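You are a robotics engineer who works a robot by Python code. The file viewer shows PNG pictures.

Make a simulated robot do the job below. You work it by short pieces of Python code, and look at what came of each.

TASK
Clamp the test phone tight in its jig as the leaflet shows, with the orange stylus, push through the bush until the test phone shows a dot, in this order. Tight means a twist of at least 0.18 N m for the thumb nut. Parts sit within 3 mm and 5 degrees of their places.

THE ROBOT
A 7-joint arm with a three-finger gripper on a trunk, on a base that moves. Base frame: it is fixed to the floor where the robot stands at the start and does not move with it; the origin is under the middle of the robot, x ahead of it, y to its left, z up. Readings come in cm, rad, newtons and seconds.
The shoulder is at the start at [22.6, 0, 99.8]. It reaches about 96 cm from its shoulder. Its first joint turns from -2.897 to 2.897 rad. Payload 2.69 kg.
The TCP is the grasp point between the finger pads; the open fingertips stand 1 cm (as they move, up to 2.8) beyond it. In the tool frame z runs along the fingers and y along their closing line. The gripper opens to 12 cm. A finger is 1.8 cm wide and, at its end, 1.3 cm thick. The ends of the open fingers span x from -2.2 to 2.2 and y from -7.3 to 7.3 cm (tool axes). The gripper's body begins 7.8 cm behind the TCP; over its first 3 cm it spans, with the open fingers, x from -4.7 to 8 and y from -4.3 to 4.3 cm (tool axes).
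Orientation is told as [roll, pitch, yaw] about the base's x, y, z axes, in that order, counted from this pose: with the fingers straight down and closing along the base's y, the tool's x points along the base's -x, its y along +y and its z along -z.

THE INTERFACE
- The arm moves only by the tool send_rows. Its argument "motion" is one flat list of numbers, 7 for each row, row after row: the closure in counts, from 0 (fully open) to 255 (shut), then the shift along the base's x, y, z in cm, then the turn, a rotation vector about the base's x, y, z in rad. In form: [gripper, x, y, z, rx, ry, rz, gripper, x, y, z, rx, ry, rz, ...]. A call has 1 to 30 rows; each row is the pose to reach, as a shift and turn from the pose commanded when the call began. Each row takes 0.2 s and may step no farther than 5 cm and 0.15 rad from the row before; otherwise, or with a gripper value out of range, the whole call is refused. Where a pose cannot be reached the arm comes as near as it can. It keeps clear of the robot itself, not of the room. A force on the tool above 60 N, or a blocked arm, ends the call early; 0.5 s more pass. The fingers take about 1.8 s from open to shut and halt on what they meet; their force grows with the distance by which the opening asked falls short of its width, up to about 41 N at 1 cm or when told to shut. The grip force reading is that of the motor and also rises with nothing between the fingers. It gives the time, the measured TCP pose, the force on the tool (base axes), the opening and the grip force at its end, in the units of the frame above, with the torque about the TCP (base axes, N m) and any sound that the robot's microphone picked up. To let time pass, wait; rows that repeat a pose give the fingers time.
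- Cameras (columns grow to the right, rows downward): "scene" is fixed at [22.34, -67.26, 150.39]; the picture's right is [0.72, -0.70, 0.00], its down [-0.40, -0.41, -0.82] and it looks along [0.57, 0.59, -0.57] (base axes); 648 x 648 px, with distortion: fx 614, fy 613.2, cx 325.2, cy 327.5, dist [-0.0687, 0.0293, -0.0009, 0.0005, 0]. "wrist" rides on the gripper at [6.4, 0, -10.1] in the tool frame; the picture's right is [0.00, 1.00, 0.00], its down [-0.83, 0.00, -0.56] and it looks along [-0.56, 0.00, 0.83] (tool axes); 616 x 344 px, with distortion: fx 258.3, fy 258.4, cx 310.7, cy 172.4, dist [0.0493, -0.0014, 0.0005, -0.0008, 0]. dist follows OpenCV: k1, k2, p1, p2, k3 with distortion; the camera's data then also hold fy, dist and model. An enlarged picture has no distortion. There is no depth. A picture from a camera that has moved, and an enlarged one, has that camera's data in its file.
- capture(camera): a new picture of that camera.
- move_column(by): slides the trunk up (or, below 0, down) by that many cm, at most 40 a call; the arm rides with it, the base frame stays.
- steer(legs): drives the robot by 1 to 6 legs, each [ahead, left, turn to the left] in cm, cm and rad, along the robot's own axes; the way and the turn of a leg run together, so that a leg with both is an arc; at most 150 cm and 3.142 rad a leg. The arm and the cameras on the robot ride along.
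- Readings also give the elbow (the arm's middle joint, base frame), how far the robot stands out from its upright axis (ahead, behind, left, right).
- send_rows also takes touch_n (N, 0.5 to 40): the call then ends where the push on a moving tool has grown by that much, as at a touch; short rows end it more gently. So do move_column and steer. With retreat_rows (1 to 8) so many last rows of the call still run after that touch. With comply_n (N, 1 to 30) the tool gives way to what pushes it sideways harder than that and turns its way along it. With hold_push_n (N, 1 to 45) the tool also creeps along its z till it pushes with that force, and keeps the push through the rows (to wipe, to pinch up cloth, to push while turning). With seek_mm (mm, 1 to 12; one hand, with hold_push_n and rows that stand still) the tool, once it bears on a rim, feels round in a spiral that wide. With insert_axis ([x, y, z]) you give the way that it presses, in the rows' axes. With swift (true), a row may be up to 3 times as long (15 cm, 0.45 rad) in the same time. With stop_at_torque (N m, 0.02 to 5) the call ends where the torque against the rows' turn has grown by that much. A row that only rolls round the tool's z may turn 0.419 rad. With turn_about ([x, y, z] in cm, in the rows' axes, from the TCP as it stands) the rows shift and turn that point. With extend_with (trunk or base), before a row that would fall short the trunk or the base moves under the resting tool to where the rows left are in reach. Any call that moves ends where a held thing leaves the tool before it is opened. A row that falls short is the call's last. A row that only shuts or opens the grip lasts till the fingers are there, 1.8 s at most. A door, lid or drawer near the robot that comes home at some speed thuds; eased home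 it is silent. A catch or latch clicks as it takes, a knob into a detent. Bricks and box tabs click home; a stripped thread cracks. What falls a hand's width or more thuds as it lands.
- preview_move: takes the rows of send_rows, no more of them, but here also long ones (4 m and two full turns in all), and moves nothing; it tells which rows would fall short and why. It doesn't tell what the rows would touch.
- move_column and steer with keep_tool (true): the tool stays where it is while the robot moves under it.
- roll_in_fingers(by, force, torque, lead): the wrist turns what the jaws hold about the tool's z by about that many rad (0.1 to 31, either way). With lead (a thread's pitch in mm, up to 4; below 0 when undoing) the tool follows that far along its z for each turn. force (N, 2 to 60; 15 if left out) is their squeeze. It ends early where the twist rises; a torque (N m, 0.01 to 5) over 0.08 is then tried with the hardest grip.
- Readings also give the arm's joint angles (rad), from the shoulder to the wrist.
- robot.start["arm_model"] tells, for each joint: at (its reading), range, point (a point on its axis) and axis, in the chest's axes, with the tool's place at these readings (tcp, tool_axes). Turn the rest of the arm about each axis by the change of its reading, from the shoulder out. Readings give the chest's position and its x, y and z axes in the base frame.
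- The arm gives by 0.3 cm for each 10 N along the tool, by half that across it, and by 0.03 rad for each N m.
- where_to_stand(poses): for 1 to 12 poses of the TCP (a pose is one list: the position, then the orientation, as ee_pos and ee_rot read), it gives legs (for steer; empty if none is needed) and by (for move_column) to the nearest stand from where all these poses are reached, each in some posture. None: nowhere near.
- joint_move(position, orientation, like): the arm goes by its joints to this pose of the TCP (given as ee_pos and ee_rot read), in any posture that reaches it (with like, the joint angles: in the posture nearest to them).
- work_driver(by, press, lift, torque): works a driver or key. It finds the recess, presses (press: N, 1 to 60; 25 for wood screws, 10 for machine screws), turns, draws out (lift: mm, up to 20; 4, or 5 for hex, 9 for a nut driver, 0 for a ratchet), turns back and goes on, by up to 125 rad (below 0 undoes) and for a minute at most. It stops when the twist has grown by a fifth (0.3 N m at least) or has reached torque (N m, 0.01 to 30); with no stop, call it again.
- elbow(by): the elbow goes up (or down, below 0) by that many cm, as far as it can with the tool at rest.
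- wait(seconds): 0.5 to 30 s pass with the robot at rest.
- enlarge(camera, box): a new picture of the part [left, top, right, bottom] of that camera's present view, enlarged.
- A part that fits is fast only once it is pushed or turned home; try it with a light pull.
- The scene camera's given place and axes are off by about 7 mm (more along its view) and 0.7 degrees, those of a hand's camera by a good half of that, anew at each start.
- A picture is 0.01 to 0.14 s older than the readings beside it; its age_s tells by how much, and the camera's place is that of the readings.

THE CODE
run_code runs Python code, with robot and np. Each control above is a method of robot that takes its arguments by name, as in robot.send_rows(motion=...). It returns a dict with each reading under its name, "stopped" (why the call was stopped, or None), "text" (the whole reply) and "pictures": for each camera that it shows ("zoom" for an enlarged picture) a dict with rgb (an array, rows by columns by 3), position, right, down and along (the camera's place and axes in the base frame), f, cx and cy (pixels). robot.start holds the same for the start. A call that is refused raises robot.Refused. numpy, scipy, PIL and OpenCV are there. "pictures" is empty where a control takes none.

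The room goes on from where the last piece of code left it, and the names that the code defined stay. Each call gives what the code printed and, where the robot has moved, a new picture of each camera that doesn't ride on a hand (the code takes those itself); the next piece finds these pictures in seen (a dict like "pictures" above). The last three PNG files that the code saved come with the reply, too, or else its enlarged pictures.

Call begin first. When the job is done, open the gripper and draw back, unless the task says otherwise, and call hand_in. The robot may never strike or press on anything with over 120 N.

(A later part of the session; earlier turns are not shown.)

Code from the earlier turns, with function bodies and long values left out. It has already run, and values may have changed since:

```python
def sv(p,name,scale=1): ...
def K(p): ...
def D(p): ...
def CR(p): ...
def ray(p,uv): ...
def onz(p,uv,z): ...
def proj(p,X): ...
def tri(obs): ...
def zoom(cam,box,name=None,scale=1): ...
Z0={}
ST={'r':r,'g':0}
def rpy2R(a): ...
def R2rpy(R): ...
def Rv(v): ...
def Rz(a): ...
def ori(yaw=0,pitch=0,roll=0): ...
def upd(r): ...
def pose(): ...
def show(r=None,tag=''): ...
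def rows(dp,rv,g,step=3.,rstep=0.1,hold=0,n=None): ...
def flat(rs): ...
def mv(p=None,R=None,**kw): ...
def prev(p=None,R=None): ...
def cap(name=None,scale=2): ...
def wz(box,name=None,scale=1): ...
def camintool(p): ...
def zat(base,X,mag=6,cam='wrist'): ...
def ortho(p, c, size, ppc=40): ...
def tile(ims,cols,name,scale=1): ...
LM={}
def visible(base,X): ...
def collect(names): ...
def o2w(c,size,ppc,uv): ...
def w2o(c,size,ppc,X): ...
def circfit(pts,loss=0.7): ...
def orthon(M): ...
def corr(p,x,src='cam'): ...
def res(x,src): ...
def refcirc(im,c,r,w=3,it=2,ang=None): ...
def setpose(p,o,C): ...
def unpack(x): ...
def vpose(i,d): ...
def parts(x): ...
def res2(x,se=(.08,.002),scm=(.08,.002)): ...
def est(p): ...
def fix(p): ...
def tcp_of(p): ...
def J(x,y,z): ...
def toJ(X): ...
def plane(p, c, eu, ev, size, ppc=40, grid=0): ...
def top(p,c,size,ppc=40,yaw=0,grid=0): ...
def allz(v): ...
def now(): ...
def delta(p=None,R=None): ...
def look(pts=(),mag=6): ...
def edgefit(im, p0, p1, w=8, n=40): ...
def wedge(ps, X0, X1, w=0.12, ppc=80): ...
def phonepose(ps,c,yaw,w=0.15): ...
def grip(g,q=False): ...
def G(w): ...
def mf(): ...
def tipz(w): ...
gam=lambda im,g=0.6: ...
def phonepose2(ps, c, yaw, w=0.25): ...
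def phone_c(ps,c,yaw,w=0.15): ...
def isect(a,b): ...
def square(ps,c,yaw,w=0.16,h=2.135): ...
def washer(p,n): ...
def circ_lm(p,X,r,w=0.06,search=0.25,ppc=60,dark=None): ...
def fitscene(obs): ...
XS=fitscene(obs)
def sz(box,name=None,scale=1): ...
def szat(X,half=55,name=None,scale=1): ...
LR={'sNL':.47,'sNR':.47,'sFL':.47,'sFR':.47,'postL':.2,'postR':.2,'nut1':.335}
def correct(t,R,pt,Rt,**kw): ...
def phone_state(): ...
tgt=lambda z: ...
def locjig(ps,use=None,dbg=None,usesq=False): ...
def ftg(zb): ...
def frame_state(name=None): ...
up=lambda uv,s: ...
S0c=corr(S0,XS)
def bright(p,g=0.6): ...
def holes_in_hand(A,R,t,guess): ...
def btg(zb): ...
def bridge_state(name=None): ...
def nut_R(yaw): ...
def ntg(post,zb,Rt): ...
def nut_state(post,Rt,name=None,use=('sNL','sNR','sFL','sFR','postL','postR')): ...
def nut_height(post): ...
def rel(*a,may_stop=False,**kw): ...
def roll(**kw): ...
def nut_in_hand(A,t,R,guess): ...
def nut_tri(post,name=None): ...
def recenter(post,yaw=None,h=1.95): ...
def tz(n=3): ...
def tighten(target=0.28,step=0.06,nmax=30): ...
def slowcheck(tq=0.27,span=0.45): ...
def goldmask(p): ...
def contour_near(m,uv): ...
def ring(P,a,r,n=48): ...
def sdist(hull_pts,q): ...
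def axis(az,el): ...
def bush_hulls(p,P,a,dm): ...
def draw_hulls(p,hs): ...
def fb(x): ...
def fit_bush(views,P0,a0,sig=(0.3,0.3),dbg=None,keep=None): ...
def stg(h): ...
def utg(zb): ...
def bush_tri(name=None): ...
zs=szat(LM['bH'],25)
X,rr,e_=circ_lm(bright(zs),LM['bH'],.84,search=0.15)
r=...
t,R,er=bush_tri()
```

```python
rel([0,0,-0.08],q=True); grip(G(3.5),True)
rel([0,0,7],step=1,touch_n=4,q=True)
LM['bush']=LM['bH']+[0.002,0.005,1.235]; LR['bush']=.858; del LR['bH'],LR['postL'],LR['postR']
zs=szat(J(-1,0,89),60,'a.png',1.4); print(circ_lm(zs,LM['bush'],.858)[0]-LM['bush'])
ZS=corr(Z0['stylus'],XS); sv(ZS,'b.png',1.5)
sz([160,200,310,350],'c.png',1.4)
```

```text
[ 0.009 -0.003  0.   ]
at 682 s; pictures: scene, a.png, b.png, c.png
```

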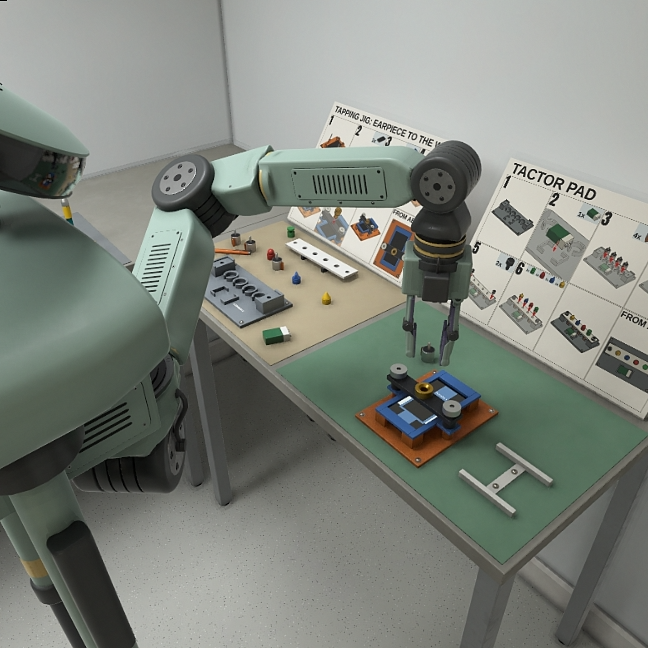

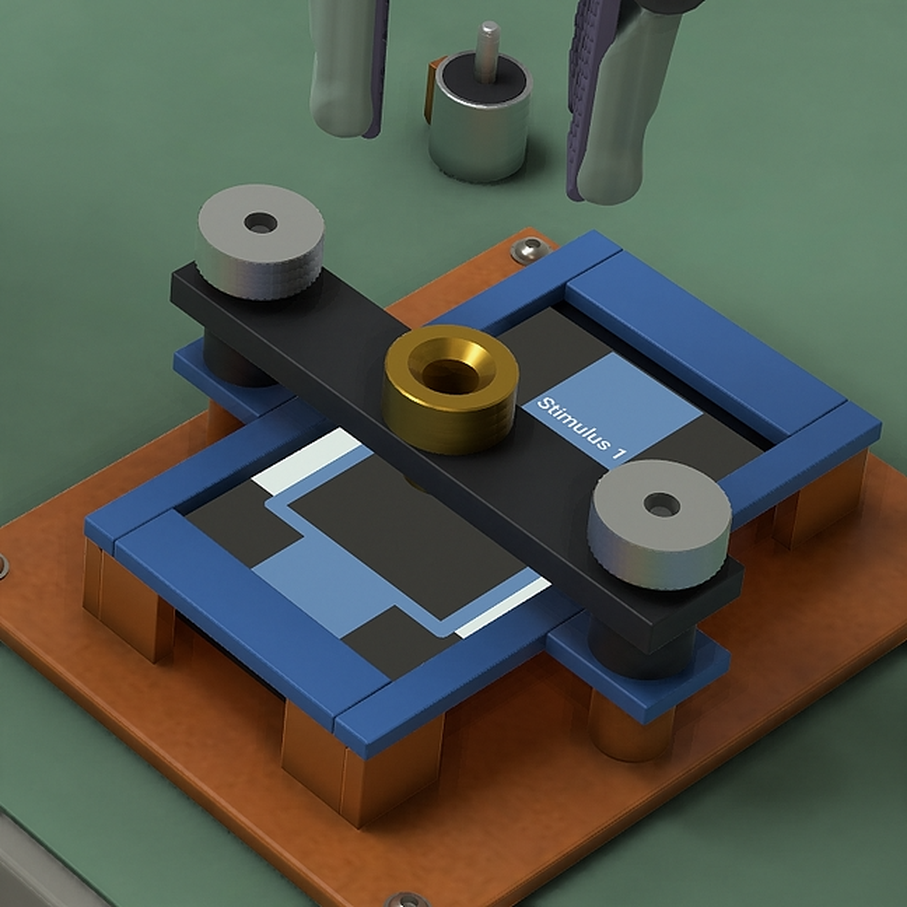

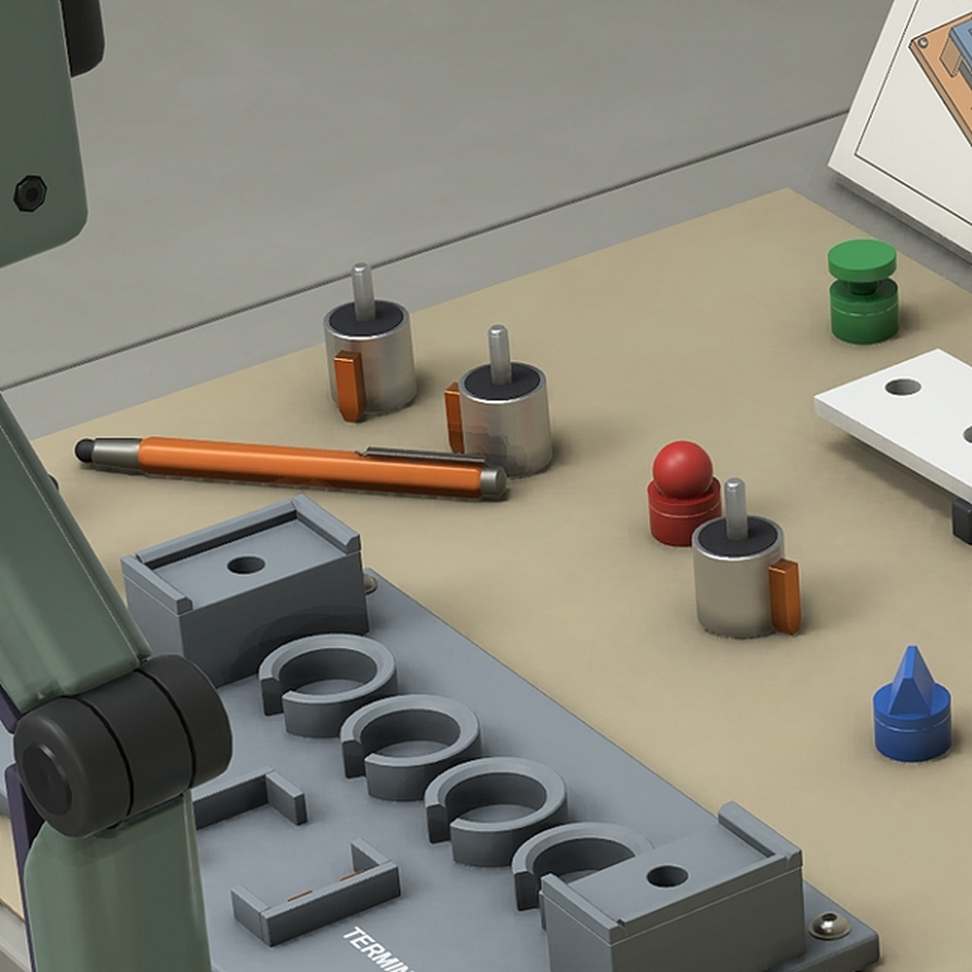

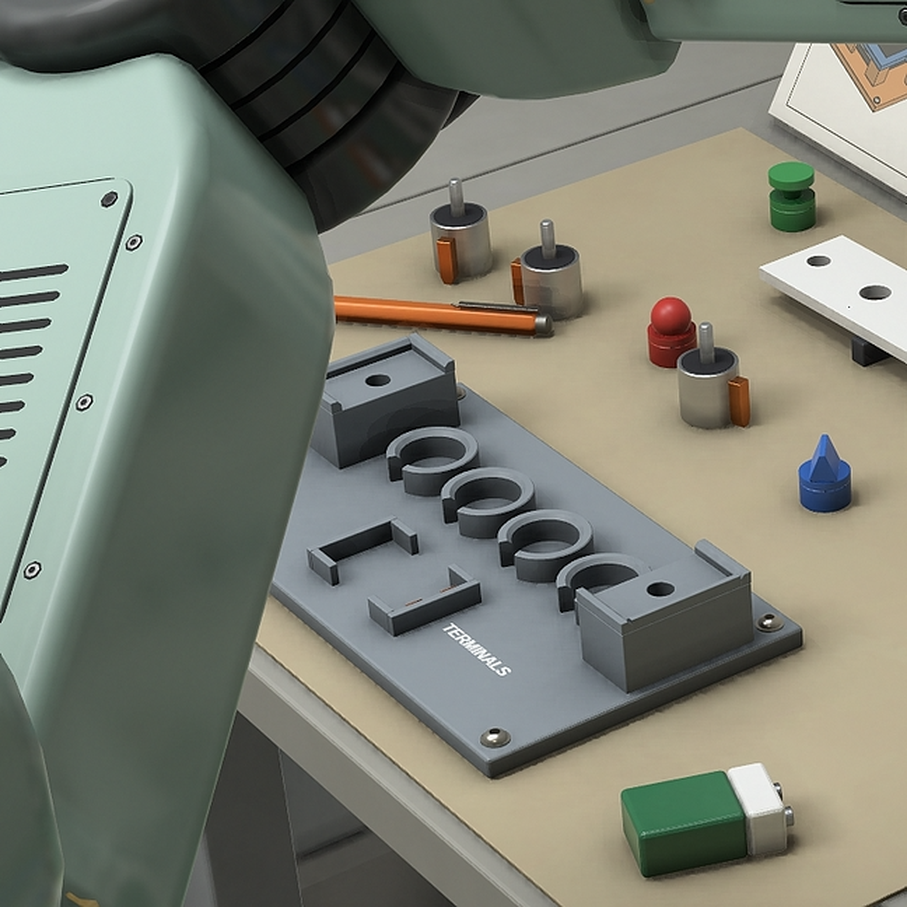

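```python
for uv in [(0,313),(60,297),(122,279)]: print('side table edge',onz(S0c,uv,85))
print('pen',onz(S0c,(72,235),88))
STIP=onz(ZS,up((76,450),1.5),85.6); SEND=onz(ZS,up((500,484),1.5),85.6); print(STIP,SEND,np.linalg.norm(STIP-SEND))
for n,uv in [('solA',(370,400)),('solB',(507,460)),('red',(683,535)),('solC',(740,622))]: print(n,onz(ZS,up(uv,1.5),85.15))
print('leaflet',onz(S0c,(287,220),85.2),onz(S0c,(403,287),85.2))
mv([82,-22,102],ori(128,0),q=True)
print(robot.where_to_stand(poses=[[92.5,33.5,88,0,0,np.radians(128)],[92.5,33.5,100,0,0,np.radians(128)]])['text'])
r=upd(robot.steer(legs=[[1,22,0]])); print(r['text']); ST['cmd']=now()
```

```text
side table edge [44.316 49.393 85.   ]
side table edge [55.583 46.371 85.   ]
side table edge [68.318 43.631 85.   ]
pen [68.011 65.361 88.   ]
[87.57  41.004 85.6  ] [93.967 31.906 85.6  ] 11.121733921600457
solA [94.977 38.578 85.15 ]
solB [95.397 33.467 85.15 ]
red [95.981 27.268 85.15 ]
solC [94.137 22.968 85.15 ]
leaflet [111.811  39.74   85.2  ] [107.278  -1.154  85.2  ]
legs: [[15.0, 15.0, 0.0]]
by: 0.0
t: 688.3
ee_pos: [83.04, 0.21, 102.17]
ee_rot: [0.001, -0.003, 2.233]
contact_force: [1.0, -0.8, 0.0]
torque: [0.01, 0.01, 0.0]
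width: 3.43
grip_force: 0.0
joint angles: [-0.826, 1.897, 1.124, 1.803, 1.122, 1.904, -0.22]
elbow: [65.84, 29.24, 112.31]
trunk travel left (down, up): [-57.3, 4.1]
robot x, y, heading: [18.36, 6.62, -0.002]
stands out: [71.3, 30.6, 30.6, 30.6]
chest position: [30.82, 6.61, 99.6]
chest axes: [[1.0, 0.0, -0.0001], [0.0, 1.0, 0.0001], [0.0001, -0.0001, 1.0]]
at 688 s; pictures: scene
```

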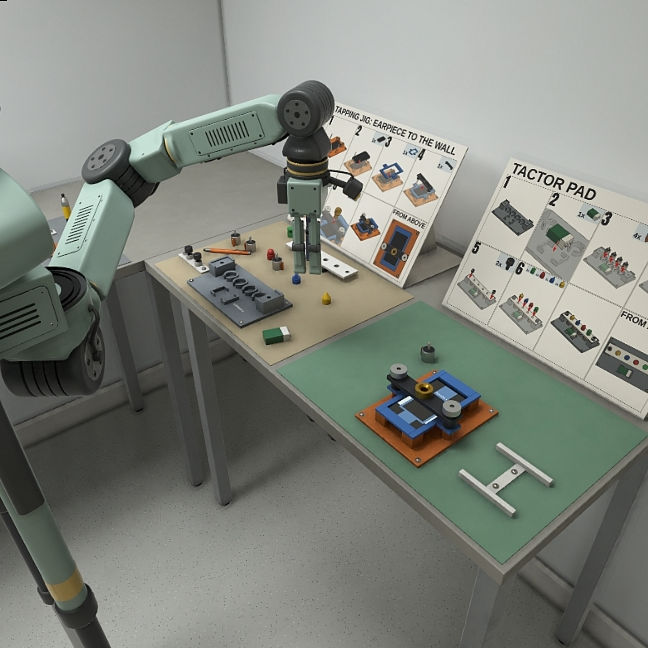

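```python
SM=(STIP+SEND)/2; u=(SEND-STIP)/np.linalg.norm(SEND-STIP); ys=np.degrees(np.arctan2(-u[1],-u[0])); print(ys)
prev([91.6,35.3,88.2],ori(ys,0))
mv([88,18,102],ori(ys,0),q=True)
mv([91,36,99],ori(ys,12),step=2,hold=2); print(ST['r']['joint angles'],ST['r']['elbow'])
grip(G(8),True)
Y1=look([(SM,2),(SM+u*3,4),(SM-u*3,4)])
sv(Y1[0],'a.png',2); sv({'rgb':top(Y1,SM,(14,16),60,np.radians(ys),1)},'b.png')
```

```text
125.11123938513754
every row is in reach
 t 692.8 p [91.1, 35.99, 98.97] rot [  0.11  12.03 125.42] F [-0.8, -0.6, -1.4] T [0.01, 0.0, -0.01] w 3.43 gf 0.0 
   > mean force: [0.26, 0.27, -0.28]
   > joints allow a turn about the tool's z of: [2.094, -3.491]
   meas-cmd [ 0.1  -0.01 -0.03]
[-1.257, 1.785, 1.239, 1.265, 1.288, 1.81, 0.836] [54.99, 38.86, 108.32]
  est tcp [91.034 36.024 98.985] [  0.007  12.001 125.387] est-cmd [ 0.034  0.024 -0.015] [-0.004  0.005  0.274]
at 694 s; pictures: scene, a.png, b.png
```

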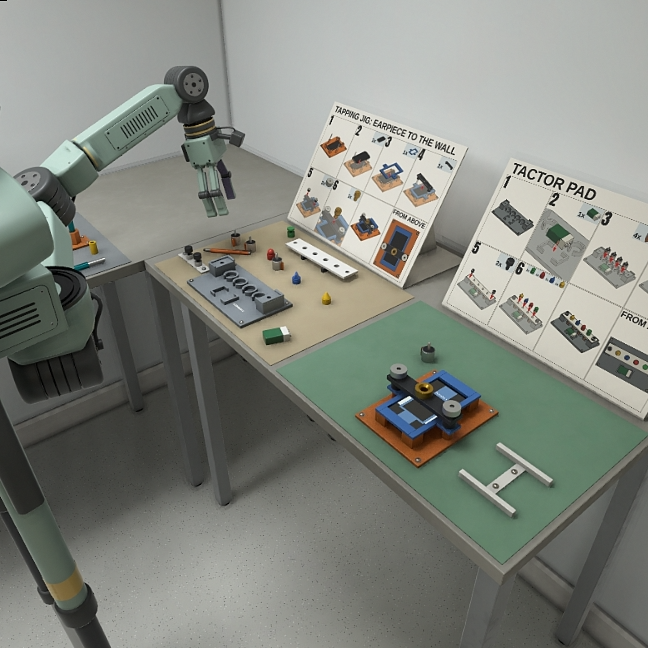

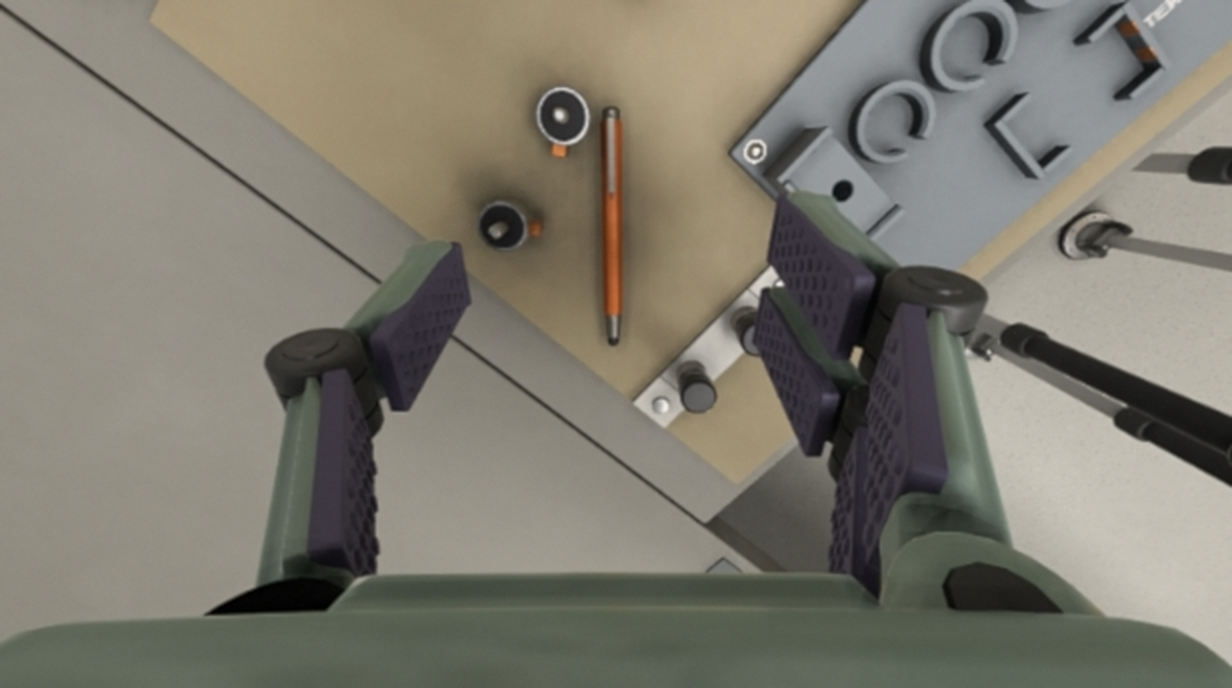

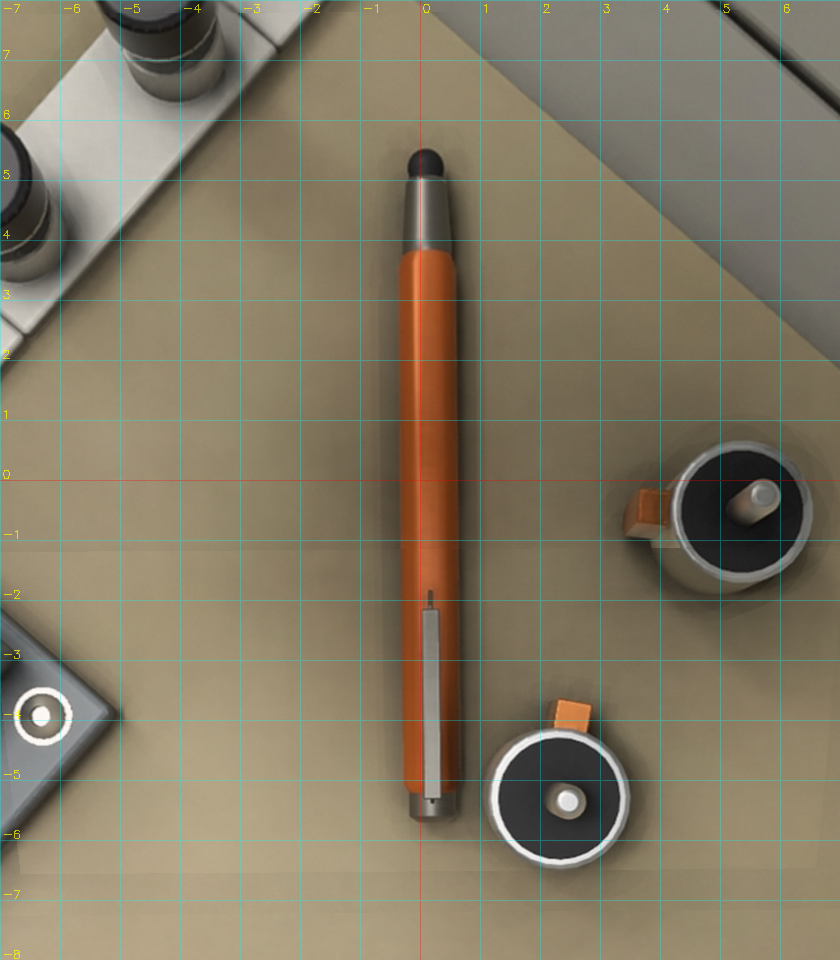

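```python
def stylus_axis(ps,c,yaw,x0=-1.5,x1=3.3,w=0.2):
    F=lambda x,y:c+Rz(yaw)@np.array([x,y,0.])
    sat=[]
    for p in ps:
        q=dict(p); f=np.asarray(p['rgb']).astype(float); s_=np.clip((f[...,0]-f[...,1])/(f[...,0]+10)*500,0,255); q['rgb']=np.repeat(s_[...,None],3,2).astype(np.uint8); sat.append(q)
    l=wedge(sat,F(x0,0.47),F(x1,0.47),w); r_=wedge(sat,F(x0,-0.47),F(x1,-0.47),w)
    a=(l[0]+r_[0])/2;b=(l[1]+r_[1])/2; return a,b,np.linalg.norm(np.mean(l,0)-np.mean(r_,0))
ysr=np.radians(ys)
a,b,wd=stylus_axis(Y1,SM+Rz(ysr)@[0,-0.13,0],ysr); d=(b-a)/np.linalg.norm(b-a); ysr=np.arctan2(d[1],d[0]); print(a,b,wd,np.degrees(ysr))
SG=a.copy(); SG0=SG.copy(); ys0=ysr
Rg=ori(np.degrees(ysr),0)
grip(G(2.0),True)
mv([SG[0],SG[1],94],Rg,step=1.5,hold=1,q=True)
mv([SG[0],SG[1],90.3],Rg,step=0.8,touch_n=3,hold=2,q=True)
A=look([(SG+d*2.5,2.5)]); t,R=tcp_of(A[0]); a,b,wd=stylus_axis(A,SG,ysr,0,4.8); print(R.T@(a-t),R.T@(b-t),wd)
sv(A[0],'a.png',2); szat(SG,35,'b.png',1.3)
```

```text
[91.763 35.32  85.6  ] [88.981 39.232 85.6  ] 0.9787259368024221 125.4167032461156
  est tcp [91.731 35.428 90.351] [  0.206   0.182 125.382] est-cmd [-0.031  0.108  0.051] [-0.268  0.062 -0.035]
[0.091 0.054 4.752] [-4.709  0.088  4.737] 0.9274021212692483
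at 699 s; pictures: scene, a.png, b.png
```

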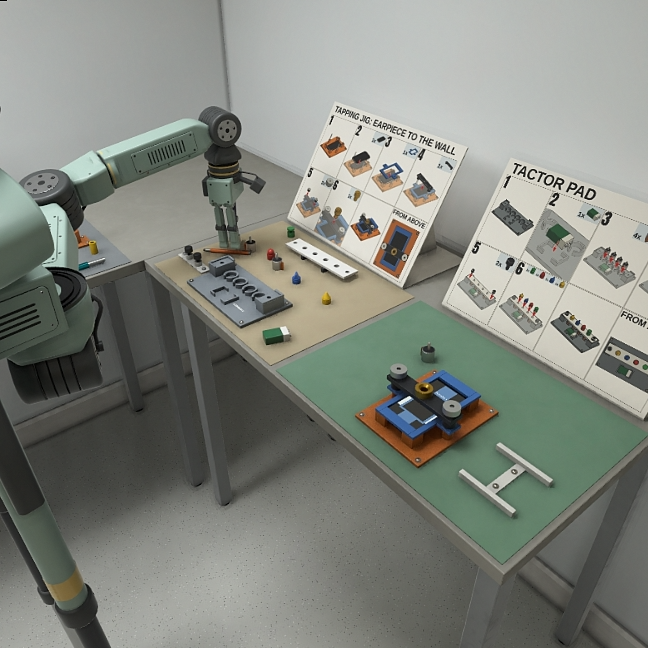

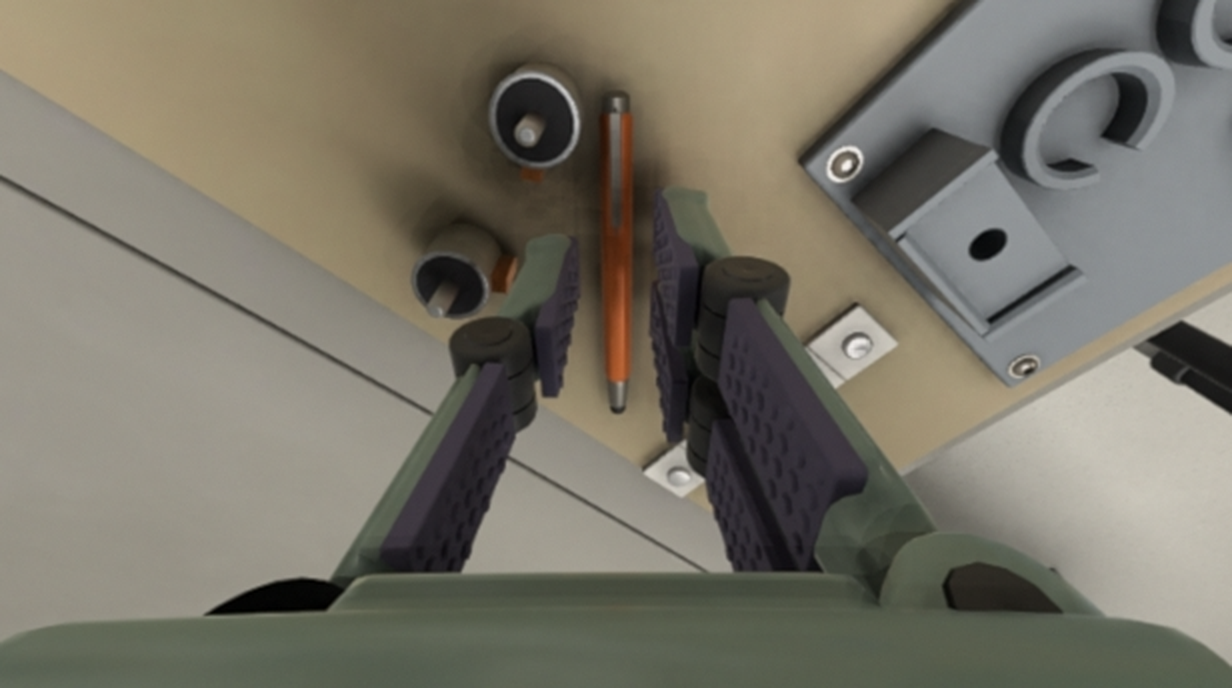

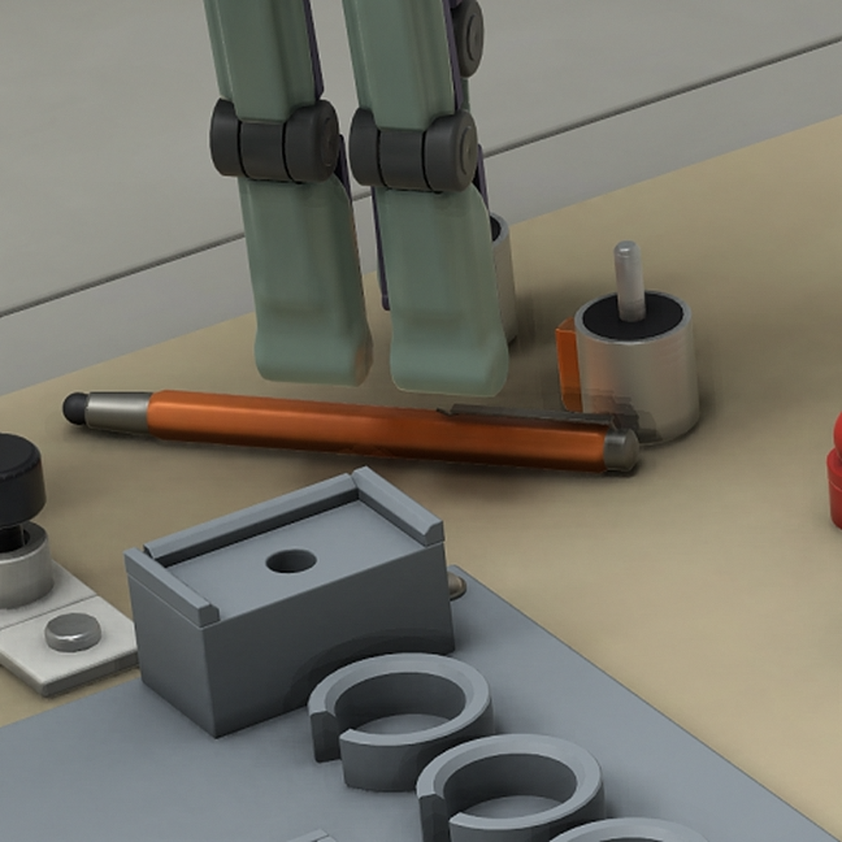

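```python
rel([0,0,-1.95],step=0.3,touch_n=2.5,q=True); f0=mf(); print(f0,now()[0])
for k in range(9):
    rel([0,0,-0.07],q=True); f=mf(); print(f,now()[0])
    if f[2]-f0[2]>1: break
rel([0,0,0.08],q=True)
grip(G(1.4),True); grip(G(0.35)); print(mf())
A=look([(SG+d*2.5,2.5)]); tS,RS=tcp_of(A[0]); cmdS=ST['cmd']
rel([0,0,1.0],step=0.25,hold=1,q=True); rel([0,0,4],step=0.8,hold=2)
A2=look([(SG+d*2.5+[0,0,5],2.5)]); tile([A[0],A2[0],A[1],A2[1]],2,'a.png'); szat(SG+[0,0,3],40,'b.png',1.3)
```

```text
[ 0.12 -0.15  0.11] [91.798 35.375 88.368]
[-0.07  0.37  0.24] [91.798 35.375 88.368]
[ 0.27 -0.01  0.01] [91.806 35.286 88.223]
[ 0.18  0.01 -0.08] [91.897 35.288 88.175]
[ 0.   -0.21  0.07] [91.721 35.402 87.983]
[-0.07 -0.07  0.23] [91.722 35.402 87.983]
[ 0.03 -0.2   1.67] [91.722 35.398 87.954]
 t 713.3 p [91.71, 35.44, 87.95] rot [  0.23   0.17 125.42] F [-0.5, 0.1, 0.9] T [0.02, -0.01, -0.01] w 0.99 gf 26.7 
   > mean force: [-0.05, 0.34, 0.01]
   > joints allow a turn about the tool's z of: [2.094, -3.84]
[-0.31  0.18  0.19]
  est tcp [91.729 35.401 87.954] [  0.179   0.161 125.433] est-cmd [-0.034  0.081 -0.056] [-0.235  0.052  0.016]
 t 717.0 p [91.94, 35.43, 93.01] rot [  0.23   0.17 125.42] F [-0.4, 0.5, -1.1] T [0.03, -0.02, 0.01] w 0.99 gf 26.5 
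   > mean force: [-0.15, -0.03, 0.04]
   > joints allow a turn about the tool's z of: [2.094, -3.84]
   meas-cmd [ 0.177  0.11  -0.   ]
  est tcp [91.852 35.401 92.976] [  0.191   0.189 125.351] est-cmd [ 0.09   0.081 -0.034] [-0.264  0.046 -0.066]
at 717 s; pictures: scene, a.png, b.png
```

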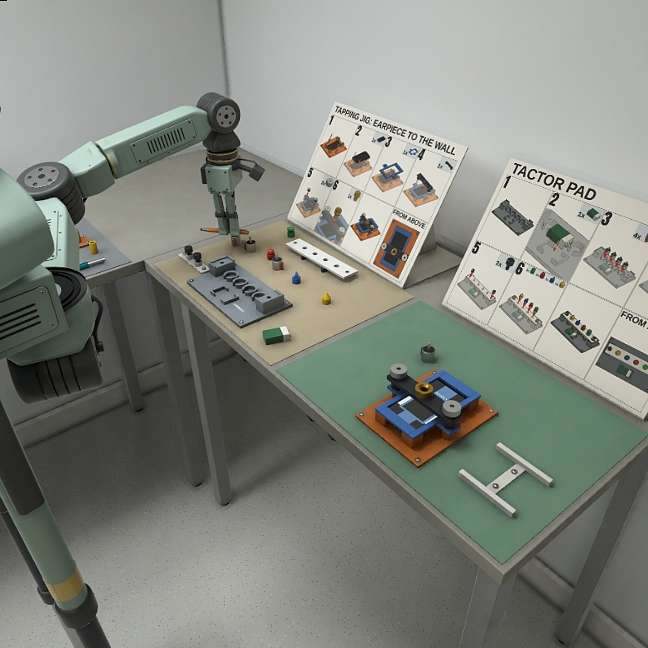

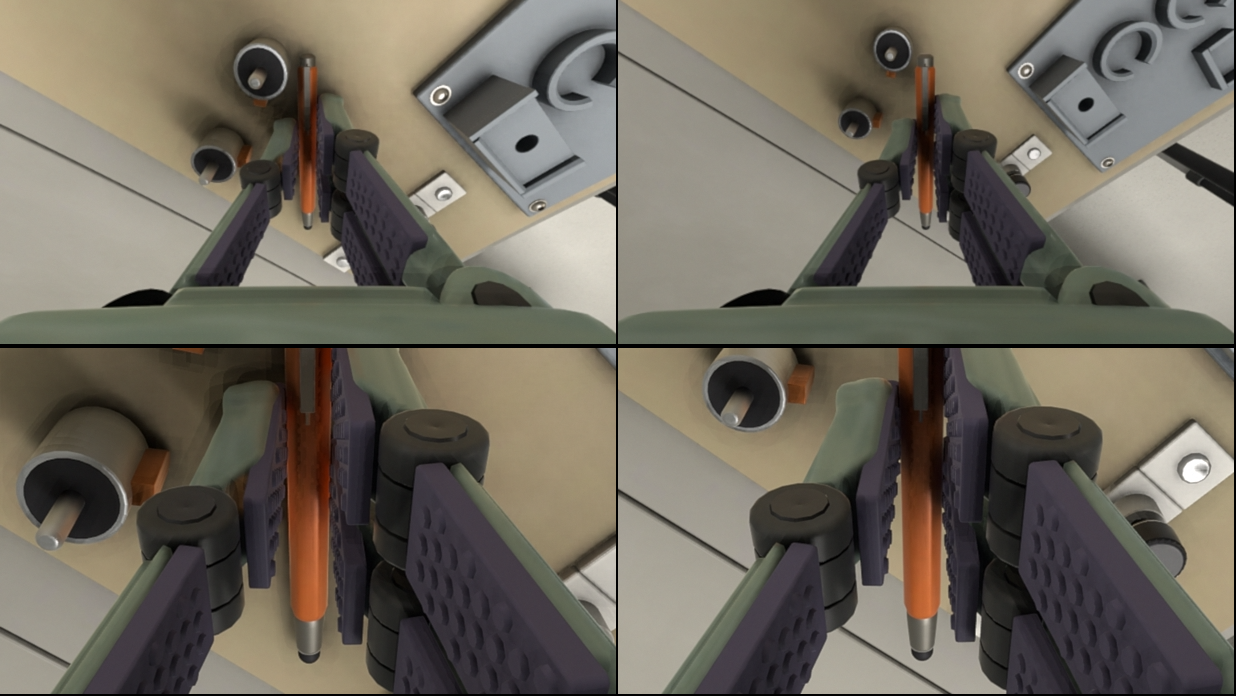

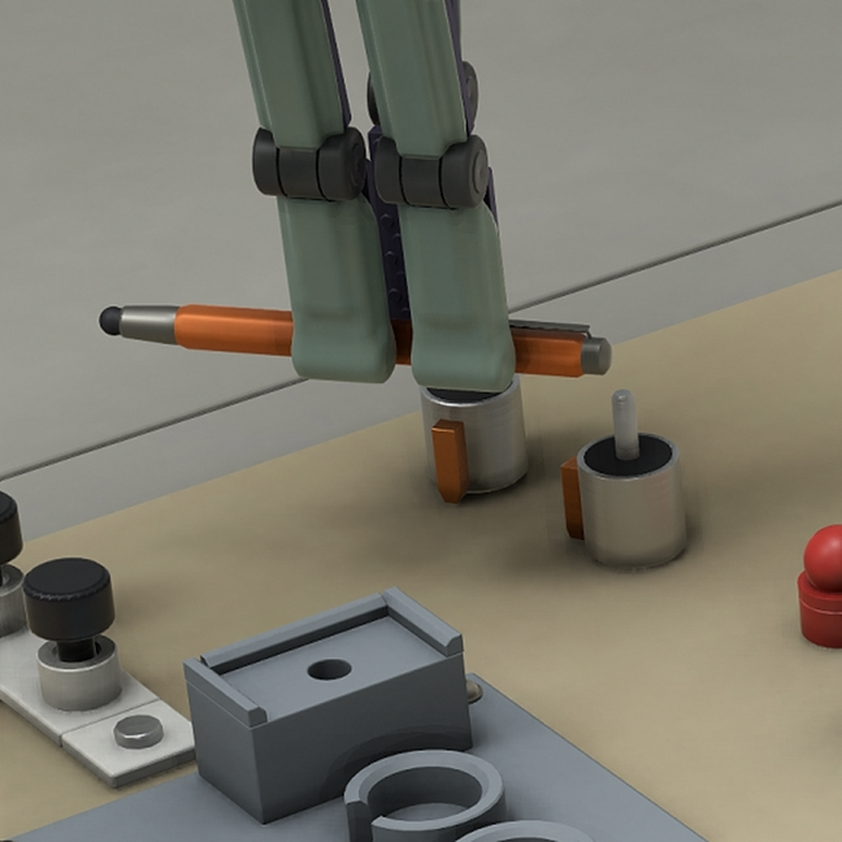

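```python
STT=np.array([-6.92,0.03,2.35])
rel([0,0,9],step=1.5,q=True)
mv([86,8,104],ori(125,0),step=2.5,q=True); print(ST['r']['joint angles'],ST['r']['elbow'])
def stp(R,ztip): return np.array([LM['bush'][0],LM['bush'][1],ztip])-R@STT
for yw in (105,115,125,135):
    R_=ori(yw,90); print(yw,stp(R_,87.6))
    dp,rv=delta(stp(R_,98),R_); rs=rows(dp,rv,ST['g'],n=10); dp2,_=delta(stp(R_,87.6),R_); rs+=[[ST['g'],*(dp+(dp2-dp)*k/4),*rv] for k in (1,2,3,4)]
    print(robot.preview_move(motion=flat(rs))['text'])
```

```text
[-1.004, 2.058, 1.237, 1.674, 1.031, 1.813, 0.141] [60.44, 31.41, 117.64]
105 [ 78.605 -25.672  94.52 ]
every row is in reach
115 [ 78.218 -25.807  94.52 ]
every row is in reach
125 [ 77.861 -26.007  94.52 ]
every row is in reach
135 [ 77.543 -26.267  94.52 ]
would fall short: row 9, 10, 11, 12, 13, 14 (row 9: joint 4 at its end (1 is at the shoulder); short by 1.7 cm and 0.087 rad; the last pose is in reach with the trunk moved by -15.0 cm; with extend_with the robot looks for a place from which the rows are in reach)
at 721 s; pictures: scene
```

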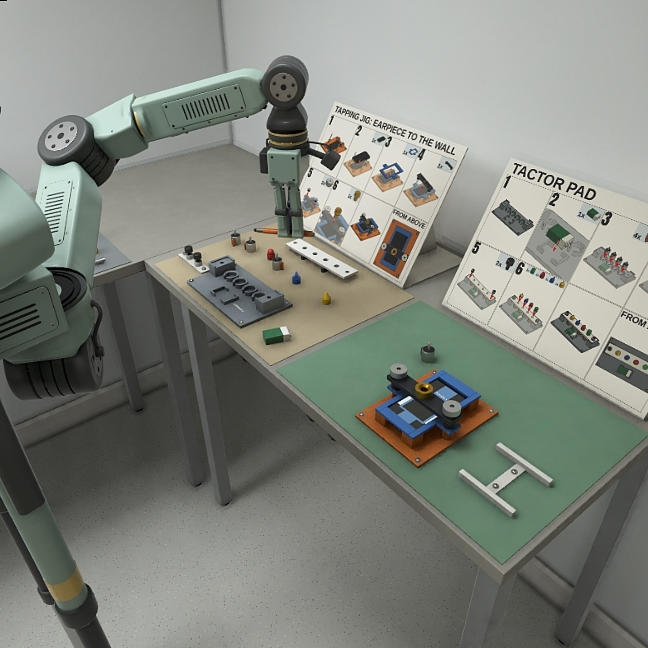

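```python
r=upd(robot.steer(legs=[[-7,0,0]])); show(r); print(r['robot x, y, heading']); ST['cmd']=now()
Rh=ori(125,90)
prev(stp(Rh,101),Rh)
mv([79,-10,106],ori(125,45),step=2,rstep=0.08,q=True); print(ST['r']['joint angles'],ST['r']['elbow'])
mv(stp(Rh,99),Rh,step=2,rstep=0.08,hold=2); print(ST['r']['joint angles'],ST['r']['elbow'])
prev(stp(Rh,87.6),Rh)
A=look(); sv(A[0],'a.png',2); szat(stp(Rh,95),90,'b.png',1.4)
```

```text
t 722.7 p [79.01, 7.99, 104.09] rot [  0.29   0.17 124.85] F [-0.4, -0.3, -0.3] T [0.01, -0.05, -0.01] w 0.99 gf 26.2 
[10.9, 6.58, 0.0]
every row is in reach
[-0.995, 1.794, 1.038, 2.073, 1.302, 1.143, -0.274] [55.26, 34.0, 109.31]
 t 729.0 p [77.86, -25.97, 105.81] rot [ -4.41  89.9  120.78] F [0.1, 0.8, -0.5] T [0.05, 0.04, 0.01] w 0.99 gf 26.0 
   > mean force: [0.26, -0.05, -0.18]
   > joints allow a turn about the tool's z of: [4.363, -3.665]
   meas-cmd [-0.001  0.037 -0.11 ]
[-0.689, 1.304, 1.244, 2.358, 2.637, 0.777, -0.955] [62.8, 26.46, 91.2]
every row is in reach
  est tcp [ 77.887 -25.996 105.835] [-16.892  89.923 108.375] est-cmd [ 0.027  0.011 -0.085] [0.073 0.024 0.267]
at 729 s; pictures: scene, a.png, b.png
```

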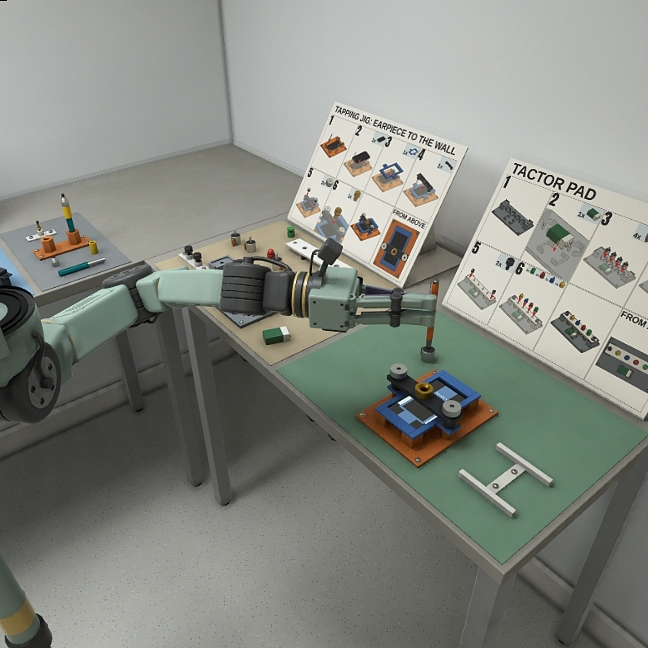

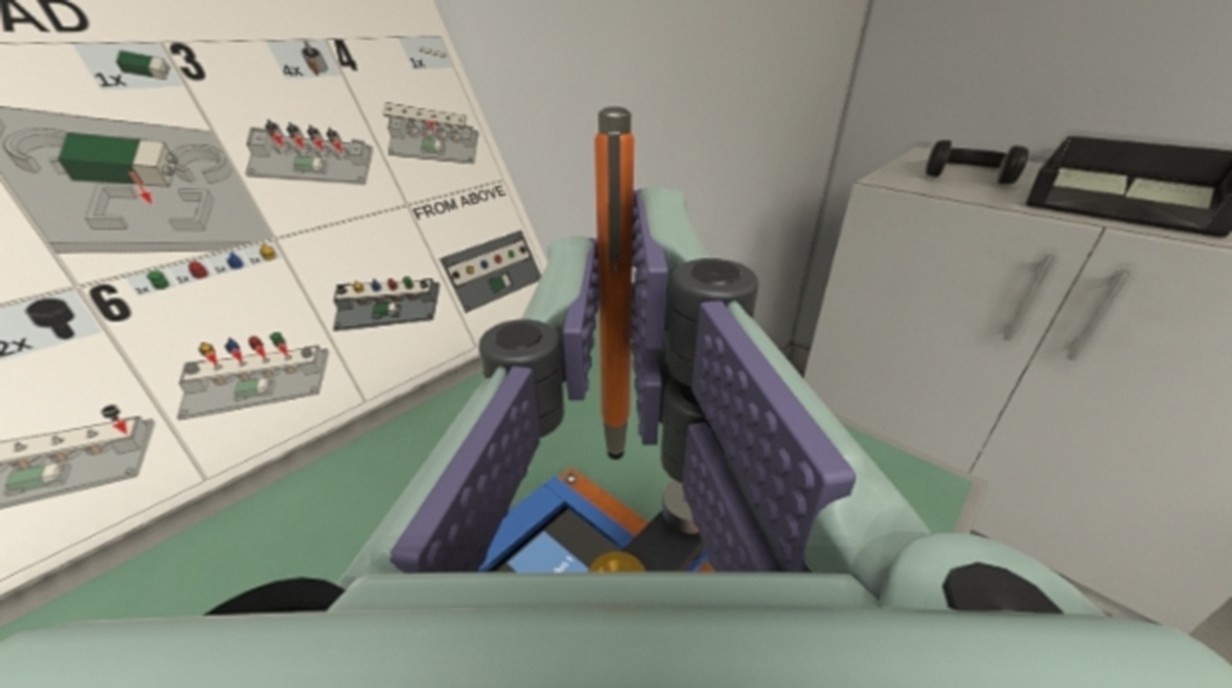

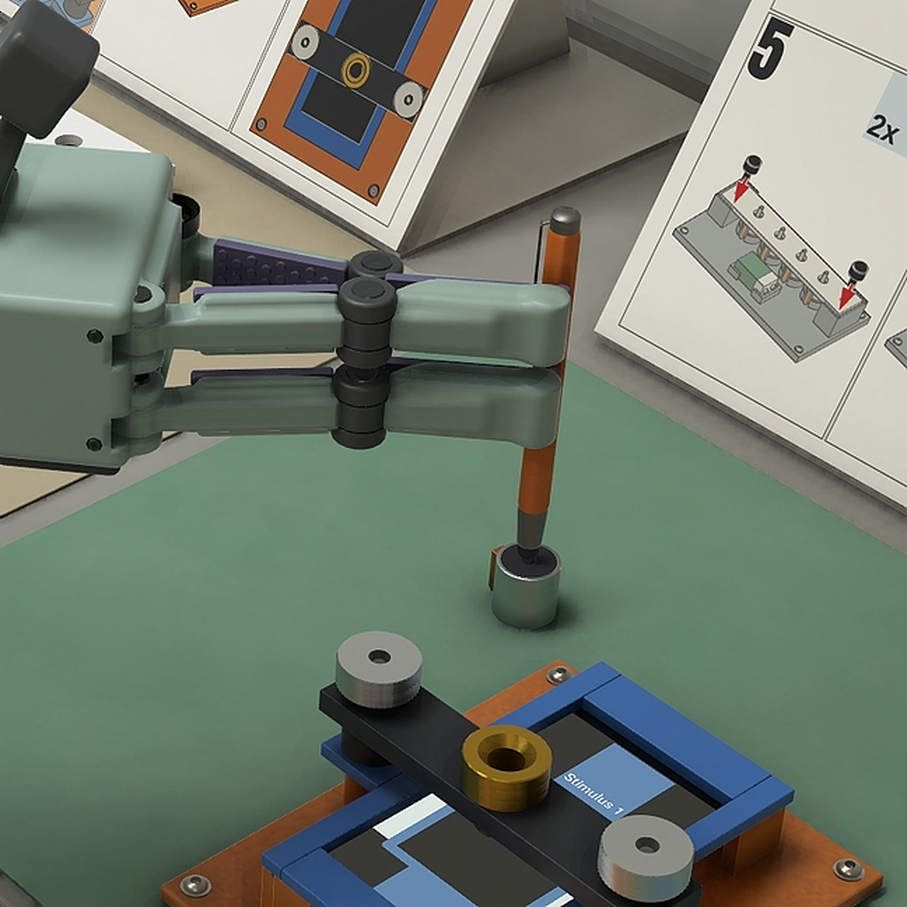

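```python
r=upd(robot.elbow(by=16)); show(r); print(r['joint angles'],r['elbow']); ST['cmd']=now()
mv(stp(Rh,95.5),Rh,step=0.8,hold=1); print(ST['r']['joint angles'],ST['r']['elbow'])
mv(stp(Rh,93),Rh,step=0.6,touch_n=3,hold=2); print(ST['r']['joint angles'],ST['r']['elbow'])
A=look([(LM['bush']+[0,0,1],4)]); tile(A,1,'a.png',1.5); zs=szat(LM['bush']+[0,0,5],70,'b.png',1.4)
```

```text
t 730.3 p [77.89, -26.02, 105.84] rot [ -4.81  89.9  120.49] F [0.3, -0.4, -0.1] T [-0.02, 0.0, 0.0] w 0.99 gf 26.0 
   > out of reach, approached as far as the arm can: row 1
[-0.771, 1.621, 1.389, 2.356, 2.854, 0.648, -1.417] [61.94, 29.09, 102.19]
 t 731.6 p [77.79, -26.04, 102.35] rot [ 21.54  89.9  146.33] F [-1.1, -0.2, 0.3] T [-0.01, 0.07, 0.02] w 0.99 gf 26.3 
   > joints allow a turn about the tool's z of: [4.189, -2.967]
   meas-cmd [-0.071 -0.033 -0.07 ]
[-0.764, 1.426, 1.435, 2.37, 2.882, 0.658, -1.243] [61.79, 28.9, 95.29]
 t 733.1 p [77.88, -26.01, 100.17] rot [ -6.13  89.84 118.49] F [0.6, -0.4, -0.6] T [0.02, 0.02, 0.0] w 0.99 gf 27.0 
   > mean force: [-0.32, -0.11, -0.14]
   > joints allow a turn about the tool's z of: [4.014, -2.967]
   meas-cmd [ 0.019 -0.003  0.25 ]
[-0.761, 1.265, 1.442, 2.372, 2.857, 0.672, -1.063] [61.15, 27.85, 89.51]
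  est tcp [ 77.945 -26.036 100.046] [-16.813  89.872 107.846] est-cmd [ 0.085 -0.029  0.126] [ 0.121  0.039 -0.341]
at 733 s; pictures: scene, a.png, b.png
```

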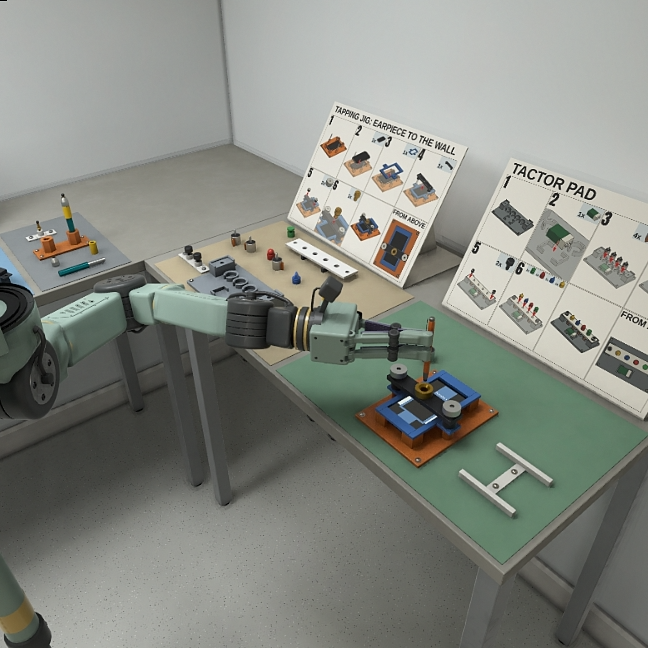

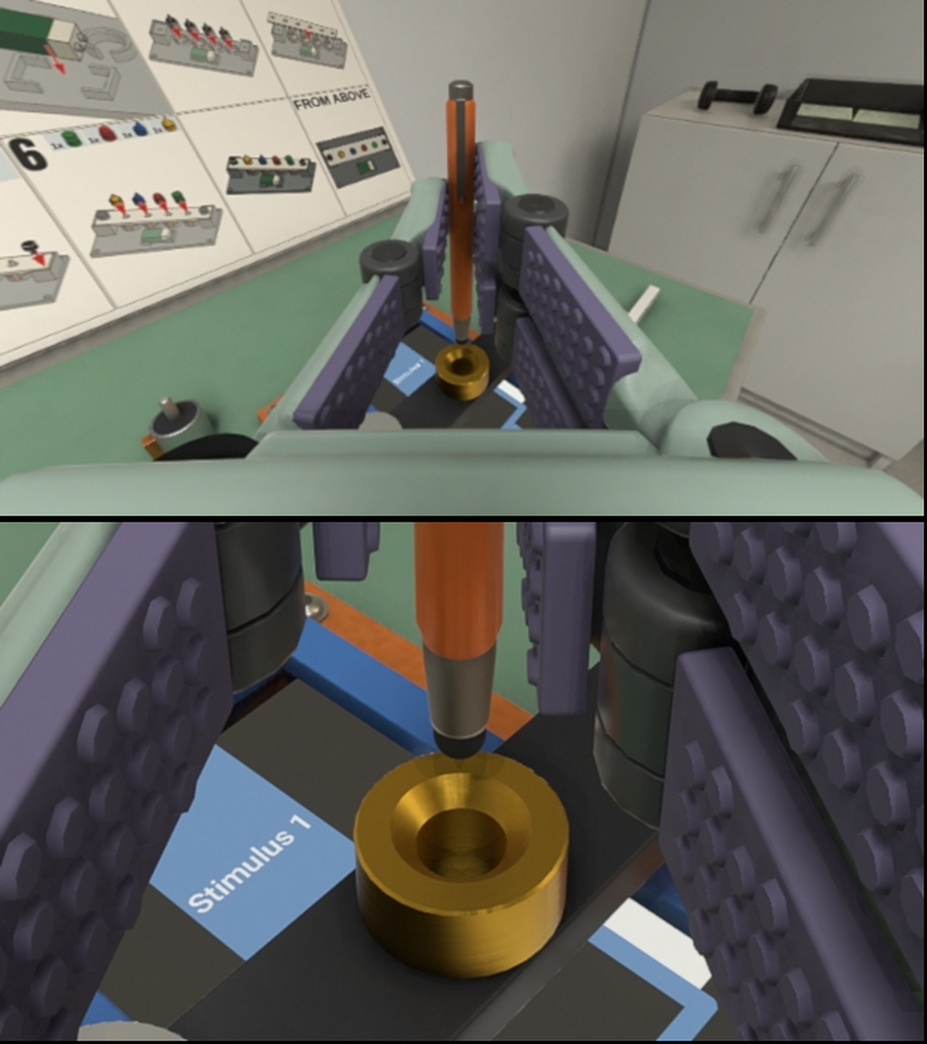

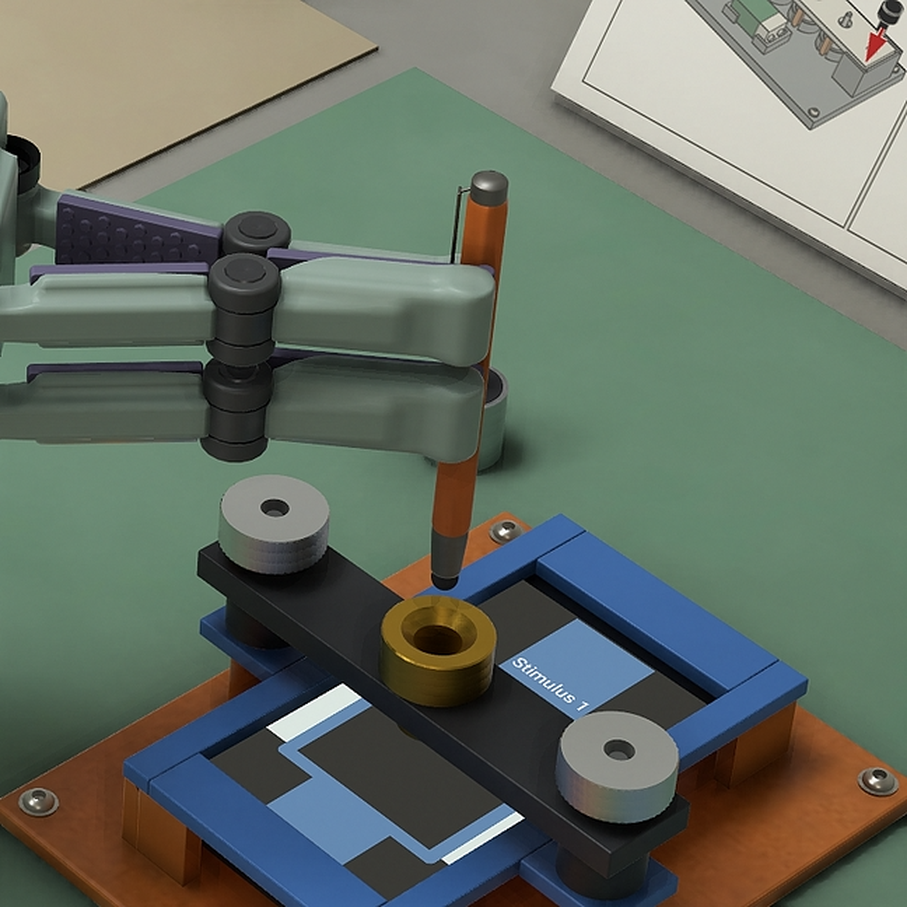

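```python
def side_offsets(ps,z0,z1,dbgs):
    p=ps[0]; o=p['position']; c=np.array([*LM['bush'][:2],(z0+z1)/2]); v=(c-o)*[1,1,0]; v/=np.linalg.norm(v); sd=np.cross(v,[0,0,1])
    ppc=80; Hh=z1-z0+0.2; im=plane(ps,c,sd,[0,0,1],(2.4,Hh),ppc); H,W=im.shape[:2]
    f=im.astype(float); s_=np.clip((f[...,0]-f[...,1])/(f[...,0]+10)*500,0,255); g=np.repeat(s_[...,None],3,2)
    m=(W-1)/2; cx=(np.arange(W)*(s_>150).sum(0)).sum()/max((s_>150).sum(),1)
    l=edgefit(g,(cx-.47*ppc,H-9),(cx-.47*ppc,8),w=10); r_=edgefit(g,(cx+.47*ppc,H-9),(cx+.47*ppc,8),w=10)
    dbgs.append(plane(ps,np.array([*LM['bush'][:2],95]),sd,[0,0,1],(4,15),55,.5))
    return sd,((l[0][0]+r_[0][0])/2-m)/ppc,((l[1][0]+r_[1][0])/2-m)/ppc,(r_[0][0]-l[0][0])/ppc
def sty_state(name='a.png'):
    A=look(); t,R=tcp_of(A[0]); tip=t+R@STT
    A=locjig([A[0],setpose(zat(A[0],tip+[0,0,2.5],4),A[0]['position'],CR(A[0]).T),setpose(zat(A[0],tip+[0,0,9],4),A[0]['position'],CR(A[0]).T)],['bush']); t,R=tcp_of(A[0]); tip=t+R@STT
    zs=szat(tip+[0,0,4.5],55); dbg=[]; res_=[]
    for ps in (A,[zs]):
        sd,a0,a1,w=side_offsets(ps,tip[2]+2.0,tip[2]+3.4,dbg); lo=(a0+a1)/2
        sd,b0,b1,w2=side_offsets(ps,tip[2]+9.6,tip[2]+10.2,[]); hi=(b0+b1)/2
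        sl=(hi-lo)/7.2; res_.append((sd,lo-sl*2.7,sl)); print('   ',sd[:2],'tip off',round(lo-sl*2.7,3),'lean deg',round(np.degrees(sl),2),round(w,2),round(w2,2))
    M=np.array([r_[0][:2] for r_ in res_]); off=np.linalg.solve(M,[r_[1] for r_ in res_]); lean=np.linalg.solve(M,[r_[2] for r_ in res_])
    print('  tip off',off,'lean',np.degrees(lean),'model tip',tip-LM['bush']); tile(dbg,2,name)
    return t,R,off,lean
t,R,off,lean=sty_state()
```

```text
est tcp [ 77.945 -26.036 100.046] [-16.813  89.872 107.846] est-cmd [ 0.085 -0.029  0.126] [ 0.121  0.039 -0.341]
  locjig ['bush'] [-0.089  0.067 -0.104] [ 0.017  0.017 -0.003] maxres 0.003
    [-0.818 -0.575] tip off -0.017 lean deg 0.08 0.94 0.94
    [ 0.561 -0.828] tip off 0.001 lean deg 0.26 0.83 0.84
  tip off [0.015 0.009] lean [ 0.086 -0.259] model tip [-0.025  0.048  1.449]
at 733 s; pictures: a.png
```

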